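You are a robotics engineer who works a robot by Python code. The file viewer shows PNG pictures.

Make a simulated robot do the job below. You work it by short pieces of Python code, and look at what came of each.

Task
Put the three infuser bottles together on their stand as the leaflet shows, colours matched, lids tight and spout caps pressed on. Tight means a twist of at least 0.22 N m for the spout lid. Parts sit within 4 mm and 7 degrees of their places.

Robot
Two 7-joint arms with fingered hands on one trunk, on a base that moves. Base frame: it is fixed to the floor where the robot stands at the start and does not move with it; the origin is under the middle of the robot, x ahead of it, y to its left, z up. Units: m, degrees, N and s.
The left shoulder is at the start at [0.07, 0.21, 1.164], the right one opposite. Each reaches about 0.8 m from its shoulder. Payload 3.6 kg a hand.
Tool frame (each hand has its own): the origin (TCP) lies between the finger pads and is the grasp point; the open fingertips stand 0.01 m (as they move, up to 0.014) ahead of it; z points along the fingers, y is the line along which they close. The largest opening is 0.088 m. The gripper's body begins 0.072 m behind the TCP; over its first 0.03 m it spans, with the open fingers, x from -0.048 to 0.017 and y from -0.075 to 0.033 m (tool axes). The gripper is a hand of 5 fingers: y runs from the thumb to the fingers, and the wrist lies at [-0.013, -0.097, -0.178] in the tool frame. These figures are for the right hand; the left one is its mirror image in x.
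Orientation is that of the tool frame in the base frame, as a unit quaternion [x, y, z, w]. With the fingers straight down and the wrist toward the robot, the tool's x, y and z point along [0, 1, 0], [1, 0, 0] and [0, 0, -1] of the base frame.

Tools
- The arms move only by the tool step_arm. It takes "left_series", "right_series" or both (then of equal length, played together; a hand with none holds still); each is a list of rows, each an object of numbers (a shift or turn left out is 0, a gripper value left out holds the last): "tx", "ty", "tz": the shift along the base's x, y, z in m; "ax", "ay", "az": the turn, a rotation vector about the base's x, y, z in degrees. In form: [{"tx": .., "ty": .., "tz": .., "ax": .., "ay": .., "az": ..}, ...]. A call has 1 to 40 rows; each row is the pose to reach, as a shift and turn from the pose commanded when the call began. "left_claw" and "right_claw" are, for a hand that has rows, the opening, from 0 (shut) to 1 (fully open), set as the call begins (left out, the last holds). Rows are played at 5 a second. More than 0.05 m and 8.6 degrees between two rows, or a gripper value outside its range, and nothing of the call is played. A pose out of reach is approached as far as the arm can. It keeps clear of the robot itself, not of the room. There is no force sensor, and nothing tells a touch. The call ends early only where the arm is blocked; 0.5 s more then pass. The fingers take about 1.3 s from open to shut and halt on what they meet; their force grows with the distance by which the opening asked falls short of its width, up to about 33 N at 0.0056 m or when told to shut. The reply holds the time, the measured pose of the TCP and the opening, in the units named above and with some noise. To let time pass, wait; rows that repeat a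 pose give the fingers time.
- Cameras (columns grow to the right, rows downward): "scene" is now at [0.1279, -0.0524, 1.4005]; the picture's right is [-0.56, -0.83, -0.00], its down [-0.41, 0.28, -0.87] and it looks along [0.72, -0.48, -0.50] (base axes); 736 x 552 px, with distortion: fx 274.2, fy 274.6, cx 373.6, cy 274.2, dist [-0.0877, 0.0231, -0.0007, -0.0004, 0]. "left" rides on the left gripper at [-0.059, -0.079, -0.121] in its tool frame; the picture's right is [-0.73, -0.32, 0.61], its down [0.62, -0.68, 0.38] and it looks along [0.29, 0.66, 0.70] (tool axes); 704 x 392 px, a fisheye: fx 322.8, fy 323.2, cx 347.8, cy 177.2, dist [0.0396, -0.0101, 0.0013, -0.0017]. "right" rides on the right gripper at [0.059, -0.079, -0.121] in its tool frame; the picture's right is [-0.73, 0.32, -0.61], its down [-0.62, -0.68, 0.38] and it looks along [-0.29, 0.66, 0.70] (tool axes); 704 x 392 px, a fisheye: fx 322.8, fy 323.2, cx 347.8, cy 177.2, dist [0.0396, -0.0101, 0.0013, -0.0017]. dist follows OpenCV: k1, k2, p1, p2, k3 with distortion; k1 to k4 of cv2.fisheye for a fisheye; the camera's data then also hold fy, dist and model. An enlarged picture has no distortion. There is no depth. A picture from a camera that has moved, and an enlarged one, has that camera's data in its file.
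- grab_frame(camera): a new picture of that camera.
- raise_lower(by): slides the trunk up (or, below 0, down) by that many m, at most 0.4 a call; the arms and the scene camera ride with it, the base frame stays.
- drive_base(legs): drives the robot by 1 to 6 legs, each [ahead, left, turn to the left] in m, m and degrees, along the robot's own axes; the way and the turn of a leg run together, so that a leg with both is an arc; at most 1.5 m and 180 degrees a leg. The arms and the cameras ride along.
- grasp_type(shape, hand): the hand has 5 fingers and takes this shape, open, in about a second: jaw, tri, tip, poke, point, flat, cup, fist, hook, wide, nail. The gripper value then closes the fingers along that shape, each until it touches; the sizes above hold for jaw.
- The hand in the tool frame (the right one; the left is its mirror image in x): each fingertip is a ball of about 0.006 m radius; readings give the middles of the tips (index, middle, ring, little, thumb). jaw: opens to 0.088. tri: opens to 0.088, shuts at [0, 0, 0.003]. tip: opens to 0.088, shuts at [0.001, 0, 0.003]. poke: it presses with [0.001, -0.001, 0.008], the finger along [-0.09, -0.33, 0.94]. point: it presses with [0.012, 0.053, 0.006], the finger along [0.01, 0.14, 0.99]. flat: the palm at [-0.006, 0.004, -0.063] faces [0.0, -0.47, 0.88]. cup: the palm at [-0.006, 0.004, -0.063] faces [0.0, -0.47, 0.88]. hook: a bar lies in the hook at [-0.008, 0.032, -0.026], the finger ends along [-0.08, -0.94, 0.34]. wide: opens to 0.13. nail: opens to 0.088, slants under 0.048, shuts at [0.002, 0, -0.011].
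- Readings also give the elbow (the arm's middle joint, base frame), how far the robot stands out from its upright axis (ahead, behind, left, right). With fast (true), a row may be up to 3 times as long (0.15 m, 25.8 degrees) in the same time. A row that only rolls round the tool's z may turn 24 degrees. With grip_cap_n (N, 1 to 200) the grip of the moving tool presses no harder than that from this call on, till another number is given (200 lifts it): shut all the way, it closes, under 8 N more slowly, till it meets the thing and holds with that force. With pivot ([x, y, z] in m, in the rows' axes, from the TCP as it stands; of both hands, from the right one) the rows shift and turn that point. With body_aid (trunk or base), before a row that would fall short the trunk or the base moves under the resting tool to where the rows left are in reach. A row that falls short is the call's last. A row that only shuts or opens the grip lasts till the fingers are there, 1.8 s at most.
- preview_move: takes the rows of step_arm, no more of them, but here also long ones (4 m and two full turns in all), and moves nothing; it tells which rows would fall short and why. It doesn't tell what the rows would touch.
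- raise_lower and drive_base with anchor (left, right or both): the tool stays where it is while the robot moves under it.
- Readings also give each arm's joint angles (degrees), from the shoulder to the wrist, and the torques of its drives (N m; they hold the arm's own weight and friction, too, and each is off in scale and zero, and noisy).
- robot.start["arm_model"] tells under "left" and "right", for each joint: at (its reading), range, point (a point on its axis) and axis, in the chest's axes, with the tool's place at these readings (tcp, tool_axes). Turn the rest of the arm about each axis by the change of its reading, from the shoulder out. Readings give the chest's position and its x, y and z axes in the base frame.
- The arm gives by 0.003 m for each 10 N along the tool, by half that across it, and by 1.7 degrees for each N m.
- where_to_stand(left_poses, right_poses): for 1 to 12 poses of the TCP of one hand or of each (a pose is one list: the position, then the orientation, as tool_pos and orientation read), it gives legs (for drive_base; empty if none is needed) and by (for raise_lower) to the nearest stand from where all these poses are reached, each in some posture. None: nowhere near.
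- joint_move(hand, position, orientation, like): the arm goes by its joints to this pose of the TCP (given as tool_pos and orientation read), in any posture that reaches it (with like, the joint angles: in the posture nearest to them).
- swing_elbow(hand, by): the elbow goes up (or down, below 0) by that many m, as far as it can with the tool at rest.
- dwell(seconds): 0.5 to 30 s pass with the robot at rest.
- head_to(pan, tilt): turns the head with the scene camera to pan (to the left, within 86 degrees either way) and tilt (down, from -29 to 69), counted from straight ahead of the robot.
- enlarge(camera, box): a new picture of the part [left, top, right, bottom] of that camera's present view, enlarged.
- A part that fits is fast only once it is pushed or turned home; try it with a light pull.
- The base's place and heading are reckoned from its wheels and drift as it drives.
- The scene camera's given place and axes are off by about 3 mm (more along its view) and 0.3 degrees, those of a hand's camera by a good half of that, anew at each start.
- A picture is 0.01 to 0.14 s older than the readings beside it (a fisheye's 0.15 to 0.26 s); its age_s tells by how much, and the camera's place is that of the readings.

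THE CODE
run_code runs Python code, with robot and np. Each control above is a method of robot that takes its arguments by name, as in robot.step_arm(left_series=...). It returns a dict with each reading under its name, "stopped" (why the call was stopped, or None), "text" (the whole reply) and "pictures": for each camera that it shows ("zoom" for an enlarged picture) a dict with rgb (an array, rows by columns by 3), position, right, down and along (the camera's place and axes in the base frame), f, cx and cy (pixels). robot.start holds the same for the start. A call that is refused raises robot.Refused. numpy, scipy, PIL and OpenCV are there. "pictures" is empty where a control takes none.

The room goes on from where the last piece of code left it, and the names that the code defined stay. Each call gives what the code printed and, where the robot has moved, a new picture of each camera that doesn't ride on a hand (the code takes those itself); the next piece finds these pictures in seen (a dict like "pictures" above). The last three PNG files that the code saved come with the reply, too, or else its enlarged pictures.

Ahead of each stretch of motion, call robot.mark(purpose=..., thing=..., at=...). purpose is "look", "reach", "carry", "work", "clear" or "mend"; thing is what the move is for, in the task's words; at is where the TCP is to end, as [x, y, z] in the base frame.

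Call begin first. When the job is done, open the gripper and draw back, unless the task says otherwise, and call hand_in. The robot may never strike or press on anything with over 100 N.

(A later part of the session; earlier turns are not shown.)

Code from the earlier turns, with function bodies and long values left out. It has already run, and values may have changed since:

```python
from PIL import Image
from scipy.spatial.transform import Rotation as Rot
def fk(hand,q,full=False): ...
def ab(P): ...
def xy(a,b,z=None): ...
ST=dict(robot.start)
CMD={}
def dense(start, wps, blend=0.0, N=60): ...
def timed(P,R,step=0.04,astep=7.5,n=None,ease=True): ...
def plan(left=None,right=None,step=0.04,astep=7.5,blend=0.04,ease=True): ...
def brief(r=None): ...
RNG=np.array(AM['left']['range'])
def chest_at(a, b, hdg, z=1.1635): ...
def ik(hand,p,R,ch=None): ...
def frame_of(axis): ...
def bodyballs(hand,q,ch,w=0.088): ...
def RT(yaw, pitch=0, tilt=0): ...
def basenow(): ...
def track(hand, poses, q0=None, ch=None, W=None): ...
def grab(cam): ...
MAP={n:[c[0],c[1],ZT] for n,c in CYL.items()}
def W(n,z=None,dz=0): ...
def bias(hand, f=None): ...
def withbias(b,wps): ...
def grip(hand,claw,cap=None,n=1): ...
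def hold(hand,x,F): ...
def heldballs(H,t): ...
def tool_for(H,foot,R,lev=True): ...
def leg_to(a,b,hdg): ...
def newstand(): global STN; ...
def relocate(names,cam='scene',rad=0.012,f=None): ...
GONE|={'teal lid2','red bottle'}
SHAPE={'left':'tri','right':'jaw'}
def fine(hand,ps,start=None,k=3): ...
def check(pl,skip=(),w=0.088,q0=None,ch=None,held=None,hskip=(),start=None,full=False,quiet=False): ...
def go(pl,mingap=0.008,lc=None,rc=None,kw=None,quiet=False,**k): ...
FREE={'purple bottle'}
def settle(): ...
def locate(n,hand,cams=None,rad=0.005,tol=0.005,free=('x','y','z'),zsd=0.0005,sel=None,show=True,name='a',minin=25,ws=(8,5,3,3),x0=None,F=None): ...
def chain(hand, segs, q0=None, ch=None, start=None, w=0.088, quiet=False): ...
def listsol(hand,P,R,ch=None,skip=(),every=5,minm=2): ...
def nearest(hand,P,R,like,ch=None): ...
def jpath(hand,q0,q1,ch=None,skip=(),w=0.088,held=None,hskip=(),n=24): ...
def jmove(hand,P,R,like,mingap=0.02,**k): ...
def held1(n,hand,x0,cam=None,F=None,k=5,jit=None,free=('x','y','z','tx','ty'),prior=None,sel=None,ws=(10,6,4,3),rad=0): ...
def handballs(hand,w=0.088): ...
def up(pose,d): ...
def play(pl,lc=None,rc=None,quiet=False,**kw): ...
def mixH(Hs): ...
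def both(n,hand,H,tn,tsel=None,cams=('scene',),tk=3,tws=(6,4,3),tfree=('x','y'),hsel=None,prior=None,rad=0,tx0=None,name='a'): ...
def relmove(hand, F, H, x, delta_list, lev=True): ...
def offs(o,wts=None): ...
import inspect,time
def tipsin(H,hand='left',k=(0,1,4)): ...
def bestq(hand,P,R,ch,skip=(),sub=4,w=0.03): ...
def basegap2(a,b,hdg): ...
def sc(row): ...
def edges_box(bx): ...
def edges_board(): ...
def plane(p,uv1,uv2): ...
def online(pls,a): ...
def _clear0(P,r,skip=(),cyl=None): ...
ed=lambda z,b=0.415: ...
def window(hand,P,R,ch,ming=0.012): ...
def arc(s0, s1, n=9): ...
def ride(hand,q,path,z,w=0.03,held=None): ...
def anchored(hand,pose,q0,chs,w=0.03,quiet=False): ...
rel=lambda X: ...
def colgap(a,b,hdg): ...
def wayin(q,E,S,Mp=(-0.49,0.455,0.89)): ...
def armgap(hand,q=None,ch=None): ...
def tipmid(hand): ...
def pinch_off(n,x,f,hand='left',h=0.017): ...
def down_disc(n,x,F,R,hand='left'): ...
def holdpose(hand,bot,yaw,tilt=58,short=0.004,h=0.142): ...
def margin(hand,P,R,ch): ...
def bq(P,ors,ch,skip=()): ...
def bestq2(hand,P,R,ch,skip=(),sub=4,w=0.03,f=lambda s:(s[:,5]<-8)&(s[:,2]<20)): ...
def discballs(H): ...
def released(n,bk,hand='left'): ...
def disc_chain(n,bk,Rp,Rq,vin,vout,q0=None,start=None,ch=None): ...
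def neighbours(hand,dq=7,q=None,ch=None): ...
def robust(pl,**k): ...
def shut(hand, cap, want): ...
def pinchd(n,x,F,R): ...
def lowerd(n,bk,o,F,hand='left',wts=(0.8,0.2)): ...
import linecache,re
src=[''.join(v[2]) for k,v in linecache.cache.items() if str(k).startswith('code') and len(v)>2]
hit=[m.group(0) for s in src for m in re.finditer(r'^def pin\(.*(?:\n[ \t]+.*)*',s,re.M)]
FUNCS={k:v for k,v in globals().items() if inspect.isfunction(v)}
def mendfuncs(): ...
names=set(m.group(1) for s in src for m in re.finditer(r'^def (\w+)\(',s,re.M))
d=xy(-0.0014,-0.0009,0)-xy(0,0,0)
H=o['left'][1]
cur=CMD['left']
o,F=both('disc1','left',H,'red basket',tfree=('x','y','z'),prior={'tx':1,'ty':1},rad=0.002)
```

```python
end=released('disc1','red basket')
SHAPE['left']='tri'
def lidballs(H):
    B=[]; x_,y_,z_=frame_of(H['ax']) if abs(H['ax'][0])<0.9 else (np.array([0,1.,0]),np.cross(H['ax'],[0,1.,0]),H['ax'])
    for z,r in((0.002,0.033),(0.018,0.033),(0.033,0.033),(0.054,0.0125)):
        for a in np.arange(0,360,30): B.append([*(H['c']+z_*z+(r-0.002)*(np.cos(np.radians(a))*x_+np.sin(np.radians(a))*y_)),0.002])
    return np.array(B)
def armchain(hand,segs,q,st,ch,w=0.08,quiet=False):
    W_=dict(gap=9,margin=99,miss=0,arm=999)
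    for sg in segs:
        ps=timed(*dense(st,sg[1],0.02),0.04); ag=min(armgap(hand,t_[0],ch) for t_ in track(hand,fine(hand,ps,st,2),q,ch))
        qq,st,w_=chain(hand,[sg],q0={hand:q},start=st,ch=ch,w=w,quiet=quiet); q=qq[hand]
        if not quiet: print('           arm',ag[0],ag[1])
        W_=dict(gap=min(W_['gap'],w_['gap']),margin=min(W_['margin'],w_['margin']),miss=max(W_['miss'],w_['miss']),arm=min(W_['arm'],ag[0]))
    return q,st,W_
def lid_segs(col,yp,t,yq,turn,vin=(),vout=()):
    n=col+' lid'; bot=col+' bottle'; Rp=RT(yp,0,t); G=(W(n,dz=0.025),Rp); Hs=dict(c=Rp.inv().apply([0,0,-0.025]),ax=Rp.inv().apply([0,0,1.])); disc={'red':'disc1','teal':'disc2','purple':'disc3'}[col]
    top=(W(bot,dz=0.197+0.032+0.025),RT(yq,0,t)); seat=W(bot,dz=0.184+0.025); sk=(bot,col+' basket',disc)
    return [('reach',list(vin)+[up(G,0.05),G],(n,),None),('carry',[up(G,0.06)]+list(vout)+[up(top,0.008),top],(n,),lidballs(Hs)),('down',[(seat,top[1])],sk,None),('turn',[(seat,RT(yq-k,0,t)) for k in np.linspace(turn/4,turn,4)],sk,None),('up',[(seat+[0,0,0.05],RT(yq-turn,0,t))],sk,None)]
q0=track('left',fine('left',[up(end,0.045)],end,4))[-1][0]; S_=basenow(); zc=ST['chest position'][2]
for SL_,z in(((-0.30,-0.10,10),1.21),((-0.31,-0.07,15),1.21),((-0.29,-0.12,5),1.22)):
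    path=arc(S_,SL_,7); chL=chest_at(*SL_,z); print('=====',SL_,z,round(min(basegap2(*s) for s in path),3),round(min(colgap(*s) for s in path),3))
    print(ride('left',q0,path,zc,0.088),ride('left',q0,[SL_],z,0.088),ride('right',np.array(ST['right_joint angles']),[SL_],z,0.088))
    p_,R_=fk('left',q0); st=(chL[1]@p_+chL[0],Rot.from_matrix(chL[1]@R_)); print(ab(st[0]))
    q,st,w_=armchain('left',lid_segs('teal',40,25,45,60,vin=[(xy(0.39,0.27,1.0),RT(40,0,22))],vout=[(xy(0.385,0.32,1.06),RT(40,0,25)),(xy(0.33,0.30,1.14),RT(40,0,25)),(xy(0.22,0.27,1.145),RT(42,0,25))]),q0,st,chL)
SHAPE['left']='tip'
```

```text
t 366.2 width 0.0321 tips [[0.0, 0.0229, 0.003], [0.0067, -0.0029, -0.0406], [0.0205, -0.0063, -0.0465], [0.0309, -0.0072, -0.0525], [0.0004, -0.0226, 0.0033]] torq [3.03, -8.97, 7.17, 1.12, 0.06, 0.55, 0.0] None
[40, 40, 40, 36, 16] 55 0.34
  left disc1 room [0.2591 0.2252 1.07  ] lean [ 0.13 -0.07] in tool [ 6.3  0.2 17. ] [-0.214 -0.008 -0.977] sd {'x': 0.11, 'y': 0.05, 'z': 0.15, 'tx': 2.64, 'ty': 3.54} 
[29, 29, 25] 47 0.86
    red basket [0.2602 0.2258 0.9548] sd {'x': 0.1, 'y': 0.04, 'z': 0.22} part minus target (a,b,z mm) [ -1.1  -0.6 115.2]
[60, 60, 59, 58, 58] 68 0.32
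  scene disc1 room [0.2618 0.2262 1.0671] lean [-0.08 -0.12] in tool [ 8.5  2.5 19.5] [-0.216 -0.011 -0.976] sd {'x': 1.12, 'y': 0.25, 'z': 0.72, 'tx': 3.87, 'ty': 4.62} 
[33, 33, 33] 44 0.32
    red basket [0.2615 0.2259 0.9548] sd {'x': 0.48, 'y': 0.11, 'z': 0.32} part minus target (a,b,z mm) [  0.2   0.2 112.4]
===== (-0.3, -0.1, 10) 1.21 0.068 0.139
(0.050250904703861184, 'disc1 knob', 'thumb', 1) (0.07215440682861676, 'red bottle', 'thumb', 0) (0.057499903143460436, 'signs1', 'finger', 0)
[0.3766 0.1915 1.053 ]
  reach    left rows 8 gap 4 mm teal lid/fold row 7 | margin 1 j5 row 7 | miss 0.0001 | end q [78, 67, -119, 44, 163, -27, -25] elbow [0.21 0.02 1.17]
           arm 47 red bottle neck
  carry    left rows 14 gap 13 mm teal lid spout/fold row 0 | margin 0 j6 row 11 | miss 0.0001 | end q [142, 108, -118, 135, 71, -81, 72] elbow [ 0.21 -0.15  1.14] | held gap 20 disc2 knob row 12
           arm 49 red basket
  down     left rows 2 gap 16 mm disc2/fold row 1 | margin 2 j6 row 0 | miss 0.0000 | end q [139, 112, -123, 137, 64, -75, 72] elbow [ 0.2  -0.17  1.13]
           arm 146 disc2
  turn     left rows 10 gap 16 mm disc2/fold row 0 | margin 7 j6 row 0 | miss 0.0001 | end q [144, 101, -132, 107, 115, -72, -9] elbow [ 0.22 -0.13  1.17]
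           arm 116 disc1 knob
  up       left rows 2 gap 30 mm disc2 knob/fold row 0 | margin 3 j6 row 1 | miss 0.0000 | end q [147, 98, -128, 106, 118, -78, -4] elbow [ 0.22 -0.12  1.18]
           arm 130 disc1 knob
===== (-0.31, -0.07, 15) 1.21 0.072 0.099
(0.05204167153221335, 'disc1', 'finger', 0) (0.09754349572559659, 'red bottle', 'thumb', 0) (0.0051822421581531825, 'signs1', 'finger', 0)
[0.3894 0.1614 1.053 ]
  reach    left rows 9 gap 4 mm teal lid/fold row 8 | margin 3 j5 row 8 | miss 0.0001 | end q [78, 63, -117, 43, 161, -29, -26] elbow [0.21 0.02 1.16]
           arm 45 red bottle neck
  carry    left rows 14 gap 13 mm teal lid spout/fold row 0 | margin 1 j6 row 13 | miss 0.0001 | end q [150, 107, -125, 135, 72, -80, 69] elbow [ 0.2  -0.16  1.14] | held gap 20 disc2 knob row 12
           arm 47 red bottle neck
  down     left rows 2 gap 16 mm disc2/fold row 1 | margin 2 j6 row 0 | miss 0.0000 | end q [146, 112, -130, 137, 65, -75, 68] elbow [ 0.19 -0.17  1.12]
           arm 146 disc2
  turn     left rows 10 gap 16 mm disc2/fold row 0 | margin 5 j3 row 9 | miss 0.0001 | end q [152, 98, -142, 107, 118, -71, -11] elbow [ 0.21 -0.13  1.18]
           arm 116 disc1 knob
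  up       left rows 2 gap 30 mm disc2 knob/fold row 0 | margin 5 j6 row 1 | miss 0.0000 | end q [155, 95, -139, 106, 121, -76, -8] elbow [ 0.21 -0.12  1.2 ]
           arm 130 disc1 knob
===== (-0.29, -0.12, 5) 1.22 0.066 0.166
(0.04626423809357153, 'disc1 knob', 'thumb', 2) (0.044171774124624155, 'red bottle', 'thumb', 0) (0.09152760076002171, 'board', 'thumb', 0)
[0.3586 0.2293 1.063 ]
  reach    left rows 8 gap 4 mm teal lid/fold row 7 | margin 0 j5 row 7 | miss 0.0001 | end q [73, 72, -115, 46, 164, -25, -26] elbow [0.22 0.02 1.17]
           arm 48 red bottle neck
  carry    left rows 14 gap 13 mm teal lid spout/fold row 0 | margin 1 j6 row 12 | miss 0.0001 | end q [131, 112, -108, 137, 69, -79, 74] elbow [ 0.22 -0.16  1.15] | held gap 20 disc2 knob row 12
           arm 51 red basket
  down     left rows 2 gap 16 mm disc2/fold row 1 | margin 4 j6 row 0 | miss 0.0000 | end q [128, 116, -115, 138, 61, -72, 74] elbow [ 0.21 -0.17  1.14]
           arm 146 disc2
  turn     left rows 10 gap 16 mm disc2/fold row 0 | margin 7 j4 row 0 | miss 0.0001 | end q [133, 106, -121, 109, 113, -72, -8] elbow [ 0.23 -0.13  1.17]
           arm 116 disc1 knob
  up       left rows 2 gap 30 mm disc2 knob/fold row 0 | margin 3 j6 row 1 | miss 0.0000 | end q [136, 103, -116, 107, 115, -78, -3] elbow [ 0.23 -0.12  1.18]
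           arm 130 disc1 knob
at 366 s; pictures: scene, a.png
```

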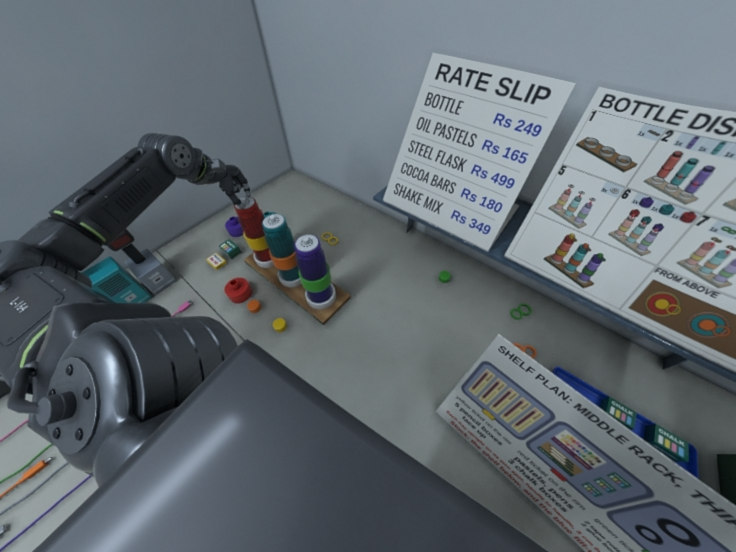

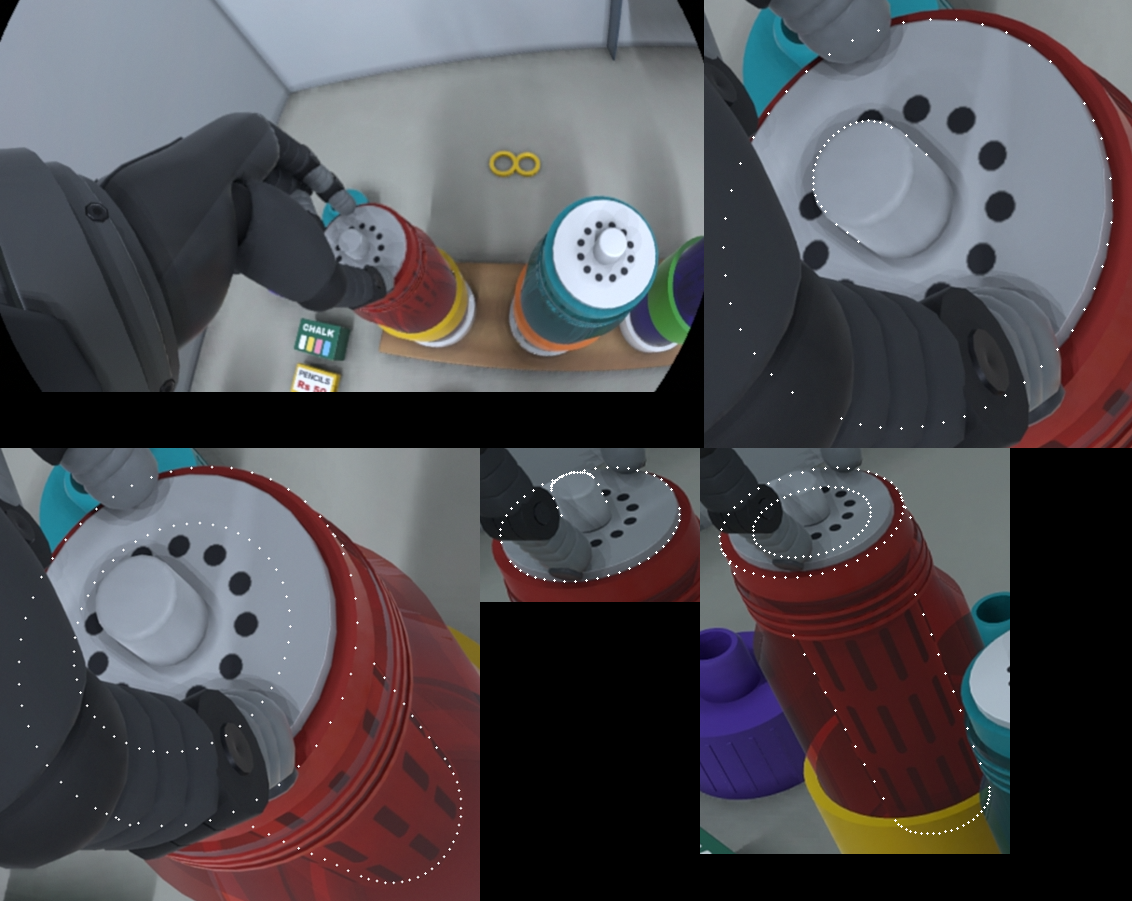

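```python
import inspect, types, time
G=globals()
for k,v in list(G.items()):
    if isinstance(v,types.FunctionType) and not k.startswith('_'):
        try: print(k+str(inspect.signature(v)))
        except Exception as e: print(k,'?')
print({k:(np.round(v,4).tolist() if not isinstance(v,(str,dict)) else v) for k,v in MAP.items()})
print(GONE, FREE, SHAPE)
print(brief() )
```

```text
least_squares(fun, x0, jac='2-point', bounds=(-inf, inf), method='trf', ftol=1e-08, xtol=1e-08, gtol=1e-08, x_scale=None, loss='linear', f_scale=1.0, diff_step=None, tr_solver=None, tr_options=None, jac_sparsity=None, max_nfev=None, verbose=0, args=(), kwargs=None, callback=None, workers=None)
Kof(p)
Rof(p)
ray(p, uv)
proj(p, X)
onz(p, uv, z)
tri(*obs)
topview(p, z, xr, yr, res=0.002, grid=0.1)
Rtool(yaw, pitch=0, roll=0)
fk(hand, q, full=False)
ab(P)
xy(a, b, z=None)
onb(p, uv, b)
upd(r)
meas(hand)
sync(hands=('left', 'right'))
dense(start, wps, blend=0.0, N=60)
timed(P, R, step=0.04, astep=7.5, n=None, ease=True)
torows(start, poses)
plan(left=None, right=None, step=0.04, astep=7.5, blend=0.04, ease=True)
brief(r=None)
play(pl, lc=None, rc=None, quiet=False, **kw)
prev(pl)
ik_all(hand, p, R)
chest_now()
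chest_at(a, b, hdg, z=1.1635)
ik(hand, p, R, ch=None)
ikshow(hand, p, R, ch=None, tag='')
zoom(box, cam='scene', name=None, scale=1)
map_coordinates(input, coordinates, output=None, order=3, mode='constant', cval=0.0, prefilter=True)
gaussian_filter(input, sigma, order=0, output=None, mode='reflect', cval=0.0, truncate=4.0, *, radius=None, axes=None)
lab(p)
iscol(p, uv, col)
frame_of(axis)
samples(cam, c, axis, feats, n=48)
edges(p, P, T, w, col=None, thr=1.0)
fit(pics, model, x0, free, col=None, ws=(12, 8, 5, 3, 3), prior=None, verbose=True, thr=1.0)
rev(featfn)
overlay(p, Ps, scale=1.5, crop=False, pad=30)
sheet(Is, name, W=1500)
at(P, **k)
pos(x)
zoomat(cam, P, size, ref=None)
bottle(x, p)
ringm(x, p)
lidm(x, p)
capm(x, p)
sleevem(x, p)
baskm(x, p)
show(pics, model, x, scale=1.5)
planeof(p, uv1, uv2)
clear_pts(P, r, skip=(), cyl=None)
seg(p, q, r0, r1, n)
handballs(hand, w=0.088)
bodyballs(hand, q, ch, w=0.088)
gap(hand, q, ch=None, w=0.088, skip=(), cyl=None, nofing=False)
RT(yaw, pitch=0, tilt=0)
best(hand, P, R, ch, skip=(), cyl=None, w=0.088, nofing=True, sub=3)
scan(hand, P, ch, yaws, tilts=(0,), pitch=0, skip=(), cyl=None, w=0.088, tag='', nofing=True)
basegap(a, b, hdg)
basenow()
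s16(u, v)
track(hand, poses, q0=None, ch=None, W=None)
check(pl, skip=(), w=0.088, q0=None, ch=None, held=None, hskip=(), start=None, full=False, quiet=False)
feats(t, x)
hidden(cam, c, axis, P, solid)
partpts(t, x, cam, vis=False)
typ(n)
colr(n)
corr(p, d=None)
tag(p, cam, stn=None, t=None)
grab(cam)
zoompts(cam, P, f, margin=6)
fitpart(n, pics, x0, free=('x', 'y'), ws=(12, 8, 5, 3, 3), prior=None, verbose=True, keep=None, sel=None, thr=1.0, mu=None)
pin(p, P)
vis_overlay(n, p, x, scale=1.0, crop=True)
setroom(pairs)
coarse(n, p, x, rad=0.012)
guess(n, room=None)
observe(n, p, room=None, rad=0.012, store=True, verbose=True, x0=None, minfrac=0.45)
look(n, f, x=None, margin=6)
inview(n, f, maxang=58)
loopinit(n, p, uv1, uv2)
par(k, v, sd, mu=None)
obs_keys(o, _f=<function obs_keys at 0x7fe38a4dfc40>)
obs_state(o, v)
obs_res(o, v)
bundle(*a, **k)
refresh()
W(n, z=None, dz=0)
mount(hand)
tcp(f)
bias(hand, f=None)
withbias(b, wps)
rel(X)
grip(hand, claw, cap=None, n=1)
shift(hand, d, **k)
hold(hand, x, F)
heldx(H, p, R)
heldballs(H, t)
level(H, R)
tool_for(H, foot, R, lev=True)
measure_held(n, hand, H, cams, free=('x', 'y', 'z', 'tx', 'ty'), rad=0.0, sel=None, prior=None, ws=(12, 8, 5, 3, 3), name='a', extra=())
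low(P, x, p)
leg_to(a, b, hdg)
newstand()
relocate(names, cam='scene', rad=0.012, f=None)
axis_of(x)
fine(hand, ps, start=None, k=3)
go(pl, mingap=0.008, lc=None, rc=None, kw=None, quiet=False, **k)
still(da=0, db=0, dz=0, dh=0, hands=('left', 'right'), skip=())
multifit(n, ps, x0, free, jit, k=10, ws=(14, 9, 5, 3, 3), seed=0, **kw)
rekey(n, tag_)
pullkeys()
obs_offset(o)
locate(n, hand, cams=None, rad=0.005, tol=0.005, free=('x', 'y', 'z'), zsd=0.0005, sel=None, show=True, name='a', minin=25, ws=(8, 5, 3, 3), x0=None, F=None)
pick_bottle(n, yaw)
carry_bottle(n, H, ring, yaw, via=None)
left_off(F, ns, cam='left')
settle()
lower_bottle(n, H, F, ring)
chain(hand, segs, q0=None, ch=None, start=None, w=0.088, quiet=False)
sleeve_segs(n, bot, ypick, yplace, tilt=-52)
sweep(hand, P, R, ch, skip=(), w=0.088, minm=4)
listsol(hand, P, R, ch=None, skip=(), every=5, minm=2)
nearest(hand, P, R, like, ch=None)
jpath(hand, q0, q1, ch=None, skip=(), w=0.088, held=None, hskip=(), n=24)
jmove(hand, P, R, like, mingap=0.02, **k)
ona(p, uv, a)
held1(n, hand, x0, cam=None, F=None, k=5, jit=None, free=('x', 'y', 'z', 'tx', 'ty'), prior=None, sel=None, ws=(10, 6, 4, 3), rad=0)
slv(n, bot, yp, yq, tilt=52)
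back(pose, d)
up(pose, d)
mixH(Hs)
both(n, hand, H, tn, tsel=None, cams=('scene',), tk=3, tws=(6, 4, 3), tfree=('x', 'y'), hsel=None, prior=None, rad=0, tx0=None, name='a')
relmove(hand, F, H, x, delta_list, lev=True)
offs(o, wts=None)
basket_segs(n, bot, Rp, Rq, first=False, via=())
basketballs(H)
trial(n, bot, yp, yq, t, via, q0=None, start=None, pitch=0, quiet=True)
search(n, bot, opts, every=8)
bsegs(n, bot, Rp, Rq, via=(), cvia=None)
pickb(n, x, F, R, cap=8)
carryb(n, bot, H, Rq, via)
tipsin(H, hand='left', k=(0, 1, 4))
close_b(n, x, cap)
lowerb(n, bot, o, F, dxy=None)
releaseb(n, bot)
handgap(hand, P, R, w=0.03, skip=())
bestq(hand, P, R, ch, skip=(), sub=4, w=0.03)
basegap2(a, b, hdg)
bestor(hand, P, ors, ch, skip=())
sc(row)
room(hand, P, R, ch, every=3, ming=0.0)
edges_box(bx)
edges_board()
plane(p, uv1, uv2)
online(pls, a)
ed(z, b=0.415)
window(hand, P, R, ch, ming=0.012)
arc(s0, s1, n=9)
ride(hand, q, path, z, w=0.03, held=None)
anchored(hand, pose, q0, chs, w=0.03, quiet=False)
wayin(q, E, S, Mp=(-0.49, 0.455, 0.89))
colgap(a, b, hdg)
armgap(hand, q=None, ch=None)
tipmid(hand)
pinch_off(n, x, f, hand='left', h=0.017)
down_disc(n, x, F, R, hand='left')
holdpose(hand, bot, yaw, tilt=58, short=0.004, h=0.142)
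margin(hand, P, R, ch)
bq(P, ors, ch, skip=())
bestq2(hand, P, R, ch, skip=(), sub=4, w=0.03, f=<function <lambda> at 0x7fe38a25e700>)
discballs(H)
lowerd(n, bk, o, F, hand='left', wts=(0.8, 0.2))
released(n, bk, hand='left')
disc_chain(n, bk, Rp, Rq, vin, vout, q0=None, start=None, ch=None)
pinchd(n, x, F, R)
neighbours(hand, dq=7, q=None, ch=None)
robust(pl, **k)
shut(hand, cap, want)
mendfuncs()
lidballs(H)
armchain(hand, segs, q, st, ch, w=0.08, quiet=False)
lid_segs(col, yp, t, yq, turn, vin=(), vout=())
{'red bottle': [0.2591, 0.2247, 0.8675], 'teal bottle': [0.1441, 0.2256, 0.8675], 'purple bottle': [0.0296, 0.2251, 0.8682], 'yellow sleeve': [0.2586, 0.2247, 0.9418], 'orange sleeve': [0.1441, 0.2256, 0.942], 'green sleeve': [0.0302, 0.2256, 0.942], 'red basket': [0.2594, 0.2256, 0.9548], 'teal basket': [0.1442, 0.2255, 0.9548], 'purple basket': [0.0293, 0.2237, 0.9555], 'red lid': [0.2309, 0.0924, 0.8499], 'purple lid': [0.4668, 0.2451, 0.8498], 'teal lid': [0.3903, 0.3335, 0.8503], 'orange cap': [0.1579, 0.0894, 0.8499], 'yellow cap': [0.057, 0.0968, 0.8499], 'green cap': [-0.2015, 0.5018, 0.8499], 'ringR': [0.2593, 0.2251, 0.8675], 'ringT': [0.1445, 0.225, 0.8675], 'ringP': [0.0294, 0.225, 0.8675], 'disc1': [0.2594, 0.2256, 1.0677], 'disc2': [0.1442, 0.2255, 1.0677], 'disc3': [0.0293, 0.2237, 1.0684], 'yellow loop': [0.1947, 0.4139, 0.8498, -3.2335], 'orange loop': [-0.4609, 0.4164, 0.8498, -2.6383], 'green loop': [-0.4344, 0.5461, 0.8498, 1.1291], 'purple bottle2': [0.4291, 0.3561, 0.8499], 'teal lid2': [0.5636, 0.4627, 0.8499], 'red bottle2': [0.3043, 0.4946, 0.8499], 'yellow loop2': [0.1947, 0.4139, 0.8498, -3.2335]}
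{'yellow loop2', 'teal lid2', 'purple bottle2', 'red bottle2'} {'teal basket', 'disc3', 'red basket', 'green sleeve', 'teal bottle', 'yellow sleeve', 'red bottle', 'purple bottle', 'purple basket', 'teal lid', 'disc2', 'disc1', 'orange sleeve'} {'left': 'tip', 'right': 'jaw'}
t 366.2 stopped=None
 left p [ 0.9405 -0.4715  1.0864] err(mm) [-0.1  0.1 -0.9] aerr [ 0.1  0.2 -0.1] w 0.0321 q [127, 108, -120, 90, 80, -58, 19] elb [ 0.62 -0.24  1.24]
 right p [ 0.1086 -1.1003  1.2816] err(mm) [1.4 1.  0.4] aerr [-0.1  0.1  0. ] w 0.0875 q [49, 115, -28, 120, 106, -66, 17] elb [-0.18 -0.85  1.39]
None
at 366 s; pictures: none, as the robot has not moved
```

```python
import linecache
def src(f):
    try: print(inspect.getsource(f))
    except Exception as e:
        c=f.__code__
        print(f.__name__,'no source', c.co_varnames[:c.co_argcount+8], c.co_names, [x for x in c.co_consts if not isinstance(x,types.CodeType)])
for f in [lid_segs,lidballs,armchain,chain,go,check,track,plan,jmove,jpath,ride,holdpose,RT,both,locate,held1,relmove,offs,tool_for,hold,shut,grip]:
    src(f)
```

```text
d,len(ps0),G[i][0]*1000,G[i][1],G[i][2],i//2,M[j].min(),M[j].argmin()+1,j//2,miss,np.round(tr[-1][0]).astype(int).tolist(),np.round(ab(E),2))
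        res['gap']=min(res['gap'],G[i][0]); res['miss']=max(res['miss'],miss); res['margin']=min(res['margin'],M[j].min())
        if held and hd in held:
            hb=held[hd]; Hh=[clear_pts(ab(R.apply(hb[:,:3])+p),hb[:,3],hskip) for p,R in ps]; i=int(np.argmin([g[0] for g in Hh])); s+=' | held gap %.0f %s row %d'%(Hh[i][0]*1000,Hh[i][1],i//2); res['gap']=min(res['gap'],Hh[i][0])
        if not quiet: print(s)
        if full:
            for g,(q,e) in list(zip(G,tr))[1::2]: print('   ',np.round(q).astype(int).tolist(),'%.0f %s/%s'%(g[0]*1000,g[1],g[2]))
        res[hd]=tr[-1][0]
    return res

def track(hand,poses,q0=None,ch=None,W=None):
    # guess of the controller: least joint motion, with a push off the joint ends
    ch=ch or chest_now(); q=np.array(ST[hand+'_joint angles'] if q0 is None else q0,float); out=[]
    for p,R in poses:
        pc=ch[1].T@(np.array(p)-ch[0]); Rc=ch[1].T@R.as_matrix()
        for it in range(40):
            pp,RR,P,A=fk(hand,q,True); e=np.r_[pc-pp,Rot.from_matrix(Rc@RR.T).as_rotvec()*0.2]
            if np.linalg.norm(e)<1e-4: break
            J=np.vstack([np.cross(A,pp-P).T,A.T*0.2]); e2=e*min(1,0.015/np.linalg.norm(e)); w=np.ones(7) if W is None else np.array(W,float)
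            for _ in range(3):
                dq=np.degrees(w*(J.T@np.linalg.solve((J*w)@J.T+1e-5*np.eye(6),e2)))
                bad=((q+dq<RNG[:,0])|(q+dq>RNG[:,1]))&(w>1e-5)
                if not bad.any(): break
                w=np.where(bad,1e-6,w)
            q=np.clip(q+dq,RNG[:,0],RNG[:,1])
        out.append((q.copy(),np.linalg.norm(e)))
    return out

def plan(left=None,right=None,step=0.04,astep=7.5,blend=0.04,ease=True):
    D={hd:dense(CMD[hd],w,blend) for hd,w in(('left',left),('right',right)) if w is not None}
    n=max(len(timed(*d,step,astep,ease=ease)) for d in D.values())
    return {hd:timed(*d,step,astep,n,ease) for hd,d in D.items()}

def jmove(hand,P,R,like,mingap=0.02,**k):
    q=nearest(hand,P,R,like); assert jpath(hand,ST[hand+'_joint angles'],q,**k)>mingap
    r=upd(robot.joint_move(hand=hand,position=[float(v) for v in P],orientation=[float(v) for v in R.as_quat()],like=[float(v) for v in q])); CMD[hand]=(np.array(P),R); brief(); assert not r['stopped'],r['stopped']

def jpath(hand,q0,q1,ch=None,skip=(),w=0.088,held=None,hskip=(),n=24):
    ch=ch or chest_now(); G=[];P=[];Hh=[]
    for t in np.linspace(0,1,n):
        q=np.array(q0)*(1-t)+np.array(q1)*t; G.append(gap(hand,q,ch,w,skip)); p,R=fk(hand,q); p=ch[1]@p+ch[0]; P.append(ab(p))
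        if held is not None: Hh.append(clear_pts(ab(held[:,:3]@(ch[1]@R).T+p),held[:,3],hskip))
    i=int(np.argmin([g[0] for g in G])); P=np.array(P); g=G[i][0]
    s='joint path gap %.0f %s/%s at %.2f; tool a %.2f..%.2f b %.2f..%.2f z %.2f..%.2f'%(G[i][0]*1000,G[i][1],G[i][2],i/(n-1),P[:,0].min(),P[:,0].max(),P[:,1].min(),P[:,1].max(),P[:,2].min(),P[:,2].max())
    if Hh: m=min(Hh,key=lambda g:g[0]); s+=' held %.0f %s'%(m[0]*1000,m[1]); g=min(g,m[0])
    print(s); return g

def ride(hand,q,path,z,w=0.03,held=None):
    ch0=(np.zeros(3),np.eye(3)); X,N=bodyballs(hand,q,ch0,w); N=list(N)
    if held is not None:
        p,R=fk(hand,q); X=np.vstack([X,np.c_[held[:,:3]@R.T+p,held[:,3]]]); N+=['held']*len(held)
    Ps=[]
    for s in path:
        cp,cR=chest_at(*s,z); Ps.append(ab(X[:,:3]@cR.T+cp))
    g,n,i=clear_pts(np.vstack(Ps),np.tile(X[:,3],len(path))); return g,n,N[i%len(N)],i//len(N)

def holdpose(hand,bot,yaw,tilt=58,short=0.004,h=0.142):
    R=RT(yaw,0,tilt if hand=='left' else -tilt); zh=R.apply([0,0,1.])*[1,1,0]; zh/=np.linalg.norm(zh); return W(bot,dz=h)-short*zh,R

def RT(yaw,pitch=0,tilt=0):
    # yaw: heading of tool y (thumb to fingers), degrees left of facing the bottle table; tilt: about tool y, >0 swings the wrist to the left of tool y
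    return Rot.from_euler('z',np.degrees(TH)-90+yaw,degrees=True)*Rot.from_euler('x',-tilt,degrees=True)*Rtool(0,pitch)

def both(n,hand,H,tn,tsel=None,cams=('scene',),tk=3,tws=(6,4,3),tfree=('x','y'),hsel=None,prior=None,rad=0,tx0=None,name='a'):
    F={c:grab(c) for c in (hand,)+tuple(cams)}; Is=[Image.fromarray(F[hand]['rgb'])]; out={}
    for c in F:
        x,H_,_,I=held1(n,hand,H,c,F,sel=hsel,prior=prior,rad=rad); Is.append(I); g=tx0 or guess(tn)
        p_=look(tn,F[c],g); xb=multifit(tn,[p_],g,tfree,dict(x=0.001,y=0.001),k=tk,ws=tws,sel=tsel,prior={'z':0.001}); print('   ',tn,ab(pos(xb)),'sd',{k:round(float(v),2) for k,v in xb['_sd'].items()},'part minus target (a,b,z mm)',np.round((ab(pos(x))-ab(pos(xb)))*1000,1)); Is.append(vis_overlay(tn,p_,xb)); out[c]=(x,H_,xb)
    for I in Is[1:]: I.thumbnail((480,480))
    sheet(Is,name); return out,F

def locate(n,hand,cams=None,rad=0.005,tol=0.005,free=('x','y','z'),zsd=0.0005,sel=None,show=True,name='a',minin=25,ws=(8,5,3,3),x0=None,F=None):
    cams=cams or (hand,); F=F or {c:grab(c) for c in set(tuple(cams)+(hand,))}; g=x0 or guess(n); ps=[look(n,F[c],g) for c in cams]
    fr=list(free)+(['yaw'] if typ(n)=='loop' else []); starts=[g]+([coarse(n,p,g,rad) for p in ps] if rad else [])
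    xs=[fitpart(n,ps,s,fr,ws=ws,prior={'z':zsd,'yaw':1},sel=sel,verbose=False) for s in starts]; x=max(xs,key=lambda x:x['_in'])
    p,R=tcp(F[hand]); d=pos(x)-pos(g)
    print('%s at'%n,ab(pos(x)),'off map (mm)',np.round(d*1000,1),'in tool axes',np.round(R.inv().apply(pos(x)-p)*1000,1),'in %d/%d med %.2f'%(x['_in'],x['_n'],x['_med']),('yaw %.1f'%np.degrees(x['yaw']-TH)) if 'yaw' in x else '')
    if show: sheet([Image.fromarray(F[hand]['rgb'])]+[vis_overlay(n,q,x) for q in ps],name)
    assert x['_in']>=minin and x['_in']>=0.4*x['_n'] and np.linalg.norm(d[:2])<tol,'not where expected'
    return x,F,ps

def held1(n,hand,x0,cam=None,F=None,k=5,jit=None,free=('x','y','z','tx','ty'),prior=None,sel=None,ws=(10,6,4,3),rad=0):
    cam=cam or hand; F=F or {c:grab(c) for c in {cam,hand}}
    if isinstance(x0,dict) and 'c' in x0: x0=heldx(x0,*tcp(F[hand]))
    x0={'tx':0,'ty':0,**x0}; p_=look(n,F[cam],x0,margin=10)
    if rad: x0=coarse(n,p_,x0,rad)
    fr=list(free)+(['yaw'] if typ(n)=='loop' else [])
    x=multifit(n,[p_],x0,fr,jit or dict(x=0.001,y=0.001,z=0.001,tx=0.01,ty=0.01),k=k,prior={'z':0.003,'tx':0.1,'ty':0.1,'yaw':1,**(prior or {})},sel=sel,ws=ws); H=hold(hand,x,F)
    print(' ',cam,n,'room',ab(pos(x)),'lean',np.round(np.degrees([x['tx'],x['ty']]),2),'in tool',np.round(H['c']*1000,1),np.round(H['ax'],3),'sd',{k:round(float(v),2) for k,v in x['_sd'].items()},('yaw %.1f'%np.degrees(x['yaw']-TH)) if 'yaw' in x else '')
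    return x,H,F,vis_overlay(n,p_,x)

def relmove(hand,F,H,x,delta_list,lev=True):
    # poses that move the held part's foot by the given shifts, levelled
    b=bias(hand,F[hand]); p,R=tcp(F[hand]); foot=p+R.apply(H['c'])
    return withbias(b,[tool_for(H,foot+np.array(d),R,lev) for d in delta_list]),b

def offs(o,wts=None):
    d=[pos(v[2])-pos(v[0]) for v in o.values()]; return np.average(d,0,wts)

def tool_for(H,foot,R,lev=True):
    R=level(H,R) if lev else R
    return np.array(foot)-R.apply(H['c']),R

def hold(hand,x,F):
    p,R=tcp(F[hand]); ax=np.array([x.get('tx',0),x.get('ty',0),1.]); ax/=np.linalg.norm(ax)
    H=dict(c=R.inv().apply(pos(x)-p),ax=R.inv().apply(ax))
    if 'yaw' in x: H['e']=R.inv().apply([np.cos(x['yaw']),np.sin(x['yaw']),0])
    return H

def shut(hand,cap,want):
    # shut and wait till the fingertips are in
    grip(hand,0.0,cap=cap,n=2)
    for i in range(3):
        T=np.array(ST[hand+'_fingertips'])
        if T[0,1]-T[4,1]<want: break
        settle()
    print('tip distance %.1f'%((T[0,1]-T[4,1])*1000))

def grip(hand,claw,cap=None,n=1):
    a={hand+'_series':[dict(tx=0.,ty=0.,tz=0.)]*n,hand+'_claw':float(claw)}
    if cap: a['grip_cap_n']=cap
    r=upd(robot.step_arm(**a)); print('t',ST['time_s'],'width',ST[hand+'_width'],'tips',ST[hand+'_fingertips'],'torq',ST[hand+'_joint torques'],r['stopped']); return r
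at 366 s; pictures: none, as the robot has not moved
```

```python
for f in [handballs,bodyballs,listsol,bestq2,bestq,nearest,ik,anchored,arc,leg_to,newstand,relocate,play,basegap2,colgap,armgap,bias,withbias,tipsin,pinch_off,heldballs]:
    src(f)
print(RNG)
F=grab('scene'); Image.fromarray(F['rgb']).resize((1472,1104)).save('a.png')
```

```text
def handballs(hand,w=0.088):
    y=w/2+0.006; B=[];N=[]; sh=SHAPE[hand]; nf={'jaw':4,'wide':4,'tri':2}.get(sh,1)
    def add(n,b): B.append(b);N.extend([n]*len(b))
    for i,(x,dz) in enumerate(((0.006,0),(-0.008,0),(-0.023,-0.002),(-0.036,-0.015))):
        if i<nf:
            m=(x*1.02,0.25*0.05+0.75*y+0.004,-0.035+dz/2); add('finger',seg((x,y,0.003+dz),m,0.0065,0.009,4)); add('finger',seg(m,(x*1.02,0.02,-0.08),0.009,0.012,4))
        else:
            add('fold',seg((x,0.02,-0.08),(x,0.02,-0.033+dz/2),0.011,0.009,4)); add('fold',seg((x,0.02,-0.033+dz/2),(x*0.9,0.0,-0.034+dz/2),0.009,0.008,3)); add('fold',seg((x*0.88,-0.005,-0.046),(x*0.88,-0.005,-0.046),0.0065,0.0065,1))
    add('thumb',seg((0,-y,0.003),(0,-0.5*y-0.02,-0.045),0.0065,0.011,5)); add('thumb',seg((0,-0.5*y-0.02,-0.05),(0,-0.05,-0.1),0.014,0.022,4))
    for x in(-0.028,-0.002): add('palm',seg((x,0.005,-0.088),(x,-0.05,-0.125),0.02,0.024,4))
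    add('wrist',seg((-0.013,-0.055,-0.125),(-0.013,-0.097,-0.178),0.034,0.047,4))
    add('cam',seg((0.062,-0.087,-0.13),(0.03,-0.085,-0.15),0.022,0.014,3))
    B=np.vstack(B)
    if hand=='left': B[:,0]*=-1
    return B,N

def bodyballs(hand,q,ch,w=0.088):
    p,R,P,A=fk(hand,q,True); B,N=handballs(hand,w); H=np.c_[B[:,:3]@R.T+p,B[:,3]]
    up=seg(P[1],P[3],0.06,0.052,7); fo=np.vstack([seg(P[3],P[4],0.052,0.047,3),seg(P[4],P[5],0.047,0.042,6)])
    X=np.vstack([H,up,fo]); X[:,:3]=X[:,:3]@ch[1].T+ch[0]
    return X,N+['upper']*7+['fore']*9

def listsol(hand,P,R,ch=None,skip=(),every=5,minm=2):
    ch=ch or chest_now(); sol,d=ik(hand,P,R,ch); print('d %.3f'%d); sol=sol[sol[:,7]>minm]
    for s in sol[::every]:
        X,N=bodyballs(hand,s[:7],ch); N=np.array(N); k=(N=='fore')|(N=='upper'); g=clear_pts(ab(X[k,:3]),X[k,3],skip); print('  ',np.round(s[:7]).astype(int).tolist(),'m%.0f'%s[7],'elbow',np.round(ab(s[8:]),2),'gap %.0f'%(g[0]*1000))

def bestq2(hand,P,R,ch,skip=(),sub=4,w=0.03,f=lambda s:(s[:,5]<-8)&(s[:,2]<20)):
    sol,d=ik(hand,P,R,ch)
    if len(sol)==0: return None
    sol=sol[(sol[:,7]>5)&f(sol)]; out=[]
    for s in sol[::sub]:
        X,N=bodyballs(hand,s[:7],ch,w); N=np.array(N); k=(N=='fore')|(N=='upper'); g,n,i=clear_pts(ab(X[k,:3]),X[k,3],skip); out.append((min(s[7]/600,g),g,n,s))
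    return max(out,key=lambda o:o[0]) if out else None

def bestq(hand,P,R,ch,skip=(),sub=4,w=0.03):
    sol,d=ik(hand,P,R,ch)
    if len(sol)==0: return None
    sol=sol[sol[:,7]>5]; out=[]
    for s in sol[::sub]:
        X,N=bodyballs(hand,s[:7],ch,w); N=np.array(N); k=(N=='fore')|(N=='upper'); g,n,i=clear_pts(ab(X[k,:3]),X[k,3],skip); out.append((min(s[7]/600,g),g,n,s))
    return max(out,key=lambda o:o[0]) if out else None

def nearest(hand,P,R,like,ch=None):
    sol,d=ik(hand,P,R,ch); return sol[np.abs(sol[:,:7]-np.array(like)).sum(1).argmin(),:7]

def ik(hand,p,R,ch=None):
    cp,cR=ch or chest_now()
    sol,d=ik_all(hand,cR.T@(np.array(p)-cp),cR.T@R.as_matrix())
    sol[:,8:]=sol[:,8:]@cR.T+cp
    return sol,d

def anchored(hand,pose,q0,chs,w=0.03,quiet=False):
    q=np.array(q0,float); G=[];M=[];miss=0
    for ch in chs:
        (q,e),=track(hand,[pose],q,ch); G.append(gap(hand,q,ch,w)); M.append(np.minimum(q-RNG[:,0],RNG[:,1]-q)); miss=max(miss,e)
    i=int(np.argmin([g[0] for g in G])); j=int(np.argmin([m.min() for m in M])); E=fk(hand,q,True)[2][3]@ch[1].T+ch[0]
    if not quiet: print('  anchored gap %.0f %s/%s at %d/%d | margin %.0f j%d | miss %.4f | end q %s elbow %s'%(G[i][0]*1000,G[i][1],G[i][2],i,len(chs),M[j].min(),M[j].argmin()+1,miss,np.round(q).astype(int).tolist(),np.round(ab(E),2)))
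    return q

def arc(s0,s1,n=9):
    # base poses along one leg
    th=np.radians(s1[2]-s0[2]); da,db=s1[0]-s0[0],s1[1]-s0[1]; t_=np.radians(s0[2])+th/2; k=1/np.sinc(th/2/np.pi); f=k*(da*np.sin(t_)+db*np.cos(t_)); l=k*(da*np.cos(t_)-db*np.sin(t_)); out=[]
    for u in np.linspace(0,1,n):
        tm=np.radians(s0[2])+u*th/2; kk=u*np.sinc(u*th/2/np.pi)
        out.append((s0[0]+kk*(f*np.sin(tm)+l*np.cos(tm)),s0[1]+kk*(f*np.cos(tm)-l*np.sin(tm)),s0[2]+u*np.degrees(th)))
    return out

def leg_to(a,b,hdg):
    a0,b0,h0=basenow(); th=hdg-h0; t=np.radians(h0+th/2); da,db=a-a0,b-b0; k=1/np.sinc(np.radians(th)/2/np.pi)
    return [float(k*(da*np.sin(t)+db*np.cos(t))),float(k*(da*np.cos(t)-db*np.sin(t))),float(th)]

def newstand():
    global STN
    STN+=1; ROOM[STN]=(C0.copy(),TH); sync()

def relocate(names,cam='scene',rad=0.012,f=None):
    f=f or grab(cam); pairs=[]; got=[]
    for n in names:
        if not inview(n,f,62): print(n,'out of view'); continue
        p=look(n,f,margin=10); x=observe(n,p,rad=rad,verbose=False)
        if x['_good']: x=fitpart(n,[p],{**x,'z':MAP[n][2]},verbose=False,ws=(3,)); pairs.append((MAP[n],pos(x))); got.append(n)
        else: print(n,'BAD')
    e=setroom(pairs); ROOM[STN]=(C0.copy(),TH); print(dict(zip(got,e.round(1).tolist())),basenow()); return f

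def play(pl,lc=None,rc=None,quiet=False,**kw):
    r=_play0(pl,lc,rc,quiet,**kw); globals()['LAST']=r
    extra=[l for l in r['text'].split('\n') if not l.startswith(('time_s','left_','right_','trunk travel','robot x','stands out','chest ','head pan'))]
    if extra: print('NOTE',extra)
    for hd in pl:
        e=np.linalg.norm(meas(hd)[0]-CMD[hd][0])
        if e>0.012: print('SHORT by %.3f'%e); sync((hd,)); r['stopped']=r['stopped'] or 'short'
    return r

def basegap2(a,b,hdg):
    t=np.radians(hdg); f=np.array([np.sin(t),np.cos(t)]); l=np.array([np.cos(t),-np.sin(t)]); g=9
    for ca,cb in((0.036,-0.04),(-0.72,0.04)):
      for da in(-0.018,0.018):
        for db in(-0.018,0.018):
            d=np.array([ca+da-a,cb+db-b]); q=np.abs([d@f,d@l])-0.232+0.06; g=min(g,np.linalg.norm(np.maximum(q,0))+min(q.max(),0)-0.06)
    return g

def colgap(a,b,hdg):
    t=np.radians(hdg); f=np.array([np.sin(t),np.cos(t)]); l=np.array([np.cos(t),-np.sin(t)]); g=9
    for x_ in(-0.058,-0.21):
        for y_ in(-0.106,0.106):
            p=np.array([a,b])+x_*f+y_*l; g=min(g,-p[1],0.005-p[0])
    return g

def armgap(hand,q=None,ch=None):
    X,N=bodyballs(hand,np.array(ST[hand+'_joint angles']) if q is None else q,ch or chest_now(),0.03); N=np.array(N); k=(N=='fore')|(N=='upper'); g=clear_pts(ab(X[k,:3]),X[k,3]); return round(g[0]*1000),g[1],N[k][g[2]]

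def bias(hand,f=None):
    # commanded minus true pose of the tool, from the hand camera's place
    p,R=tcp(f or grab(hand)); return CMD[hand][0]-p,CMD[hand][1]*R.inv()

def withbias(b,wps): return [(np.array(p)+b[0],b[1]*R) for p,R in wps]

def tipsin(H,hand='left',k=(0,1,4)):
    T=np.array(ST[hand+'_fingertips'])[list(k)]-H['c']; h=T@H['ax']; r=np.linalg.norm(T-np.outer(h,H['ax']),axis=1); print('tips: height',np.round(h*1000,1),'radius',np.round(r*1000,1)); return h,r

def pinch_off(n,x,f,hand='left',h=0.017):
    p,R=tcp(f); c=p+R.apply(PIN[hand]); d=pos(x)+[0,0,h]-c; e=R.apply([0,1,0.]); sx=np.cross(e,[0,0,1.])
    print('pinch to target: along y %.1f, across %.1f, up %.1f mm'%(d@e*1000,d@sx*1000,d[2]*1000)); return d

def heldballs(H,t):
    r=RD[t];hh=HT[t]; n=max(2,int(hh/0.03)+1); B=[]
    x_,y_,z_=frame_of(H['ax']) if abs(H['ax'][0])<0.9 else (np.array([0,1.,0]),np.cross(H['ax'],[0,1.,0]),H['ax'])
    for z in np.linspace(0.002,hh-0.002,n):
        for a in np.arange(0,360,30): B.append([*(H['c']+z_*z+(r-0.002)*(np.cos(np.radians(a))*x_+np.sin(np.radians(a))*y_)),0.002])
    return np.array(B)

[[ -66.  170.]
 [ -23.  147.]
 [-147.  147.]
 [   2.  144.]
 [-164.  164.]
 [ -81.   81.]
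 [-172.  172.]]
at 366 s; pictures: a.png
```

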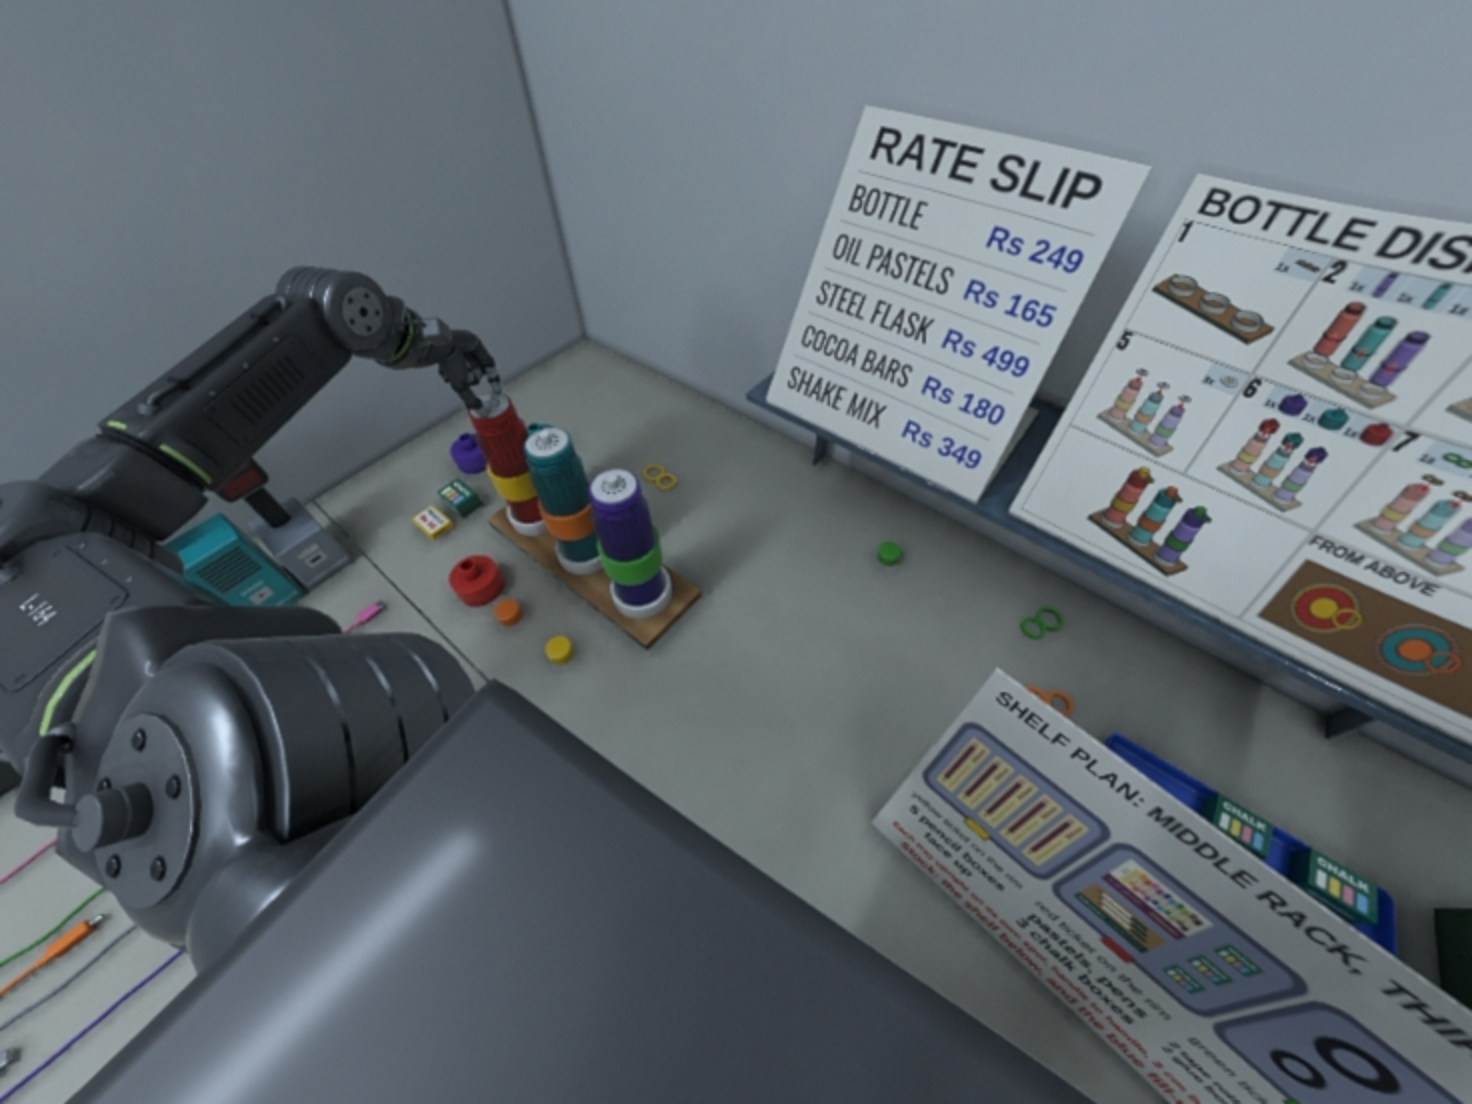

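```python
r=robot.enlarge(camera='scene',box=[610,250,736,380]); z=r['pictures']['zoom']; print(z['rgb'].shape); Image.fromarray(z['rgb']).save('a.png')
r2=robot.enlarge(camera='scene',box=[530,215,630,300]); z2=r2['pictures']['zoom']; Image.fromarray(z2['rgb']).save('b.png')
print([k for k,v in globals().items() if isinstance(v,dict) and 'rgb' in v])
```

```text
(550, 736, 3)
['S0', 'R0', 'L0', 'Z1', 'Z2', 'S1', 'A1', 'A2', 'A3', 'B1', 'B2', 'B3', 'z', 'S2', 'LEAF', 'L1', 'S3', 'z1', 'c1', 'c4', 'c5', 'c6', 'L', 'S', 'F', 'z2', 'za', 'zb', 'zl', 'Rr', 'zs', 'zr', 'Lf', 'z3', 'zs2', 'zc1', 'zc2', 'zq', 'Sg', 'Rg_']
at 366 s; pictures: a.png, b.png
```

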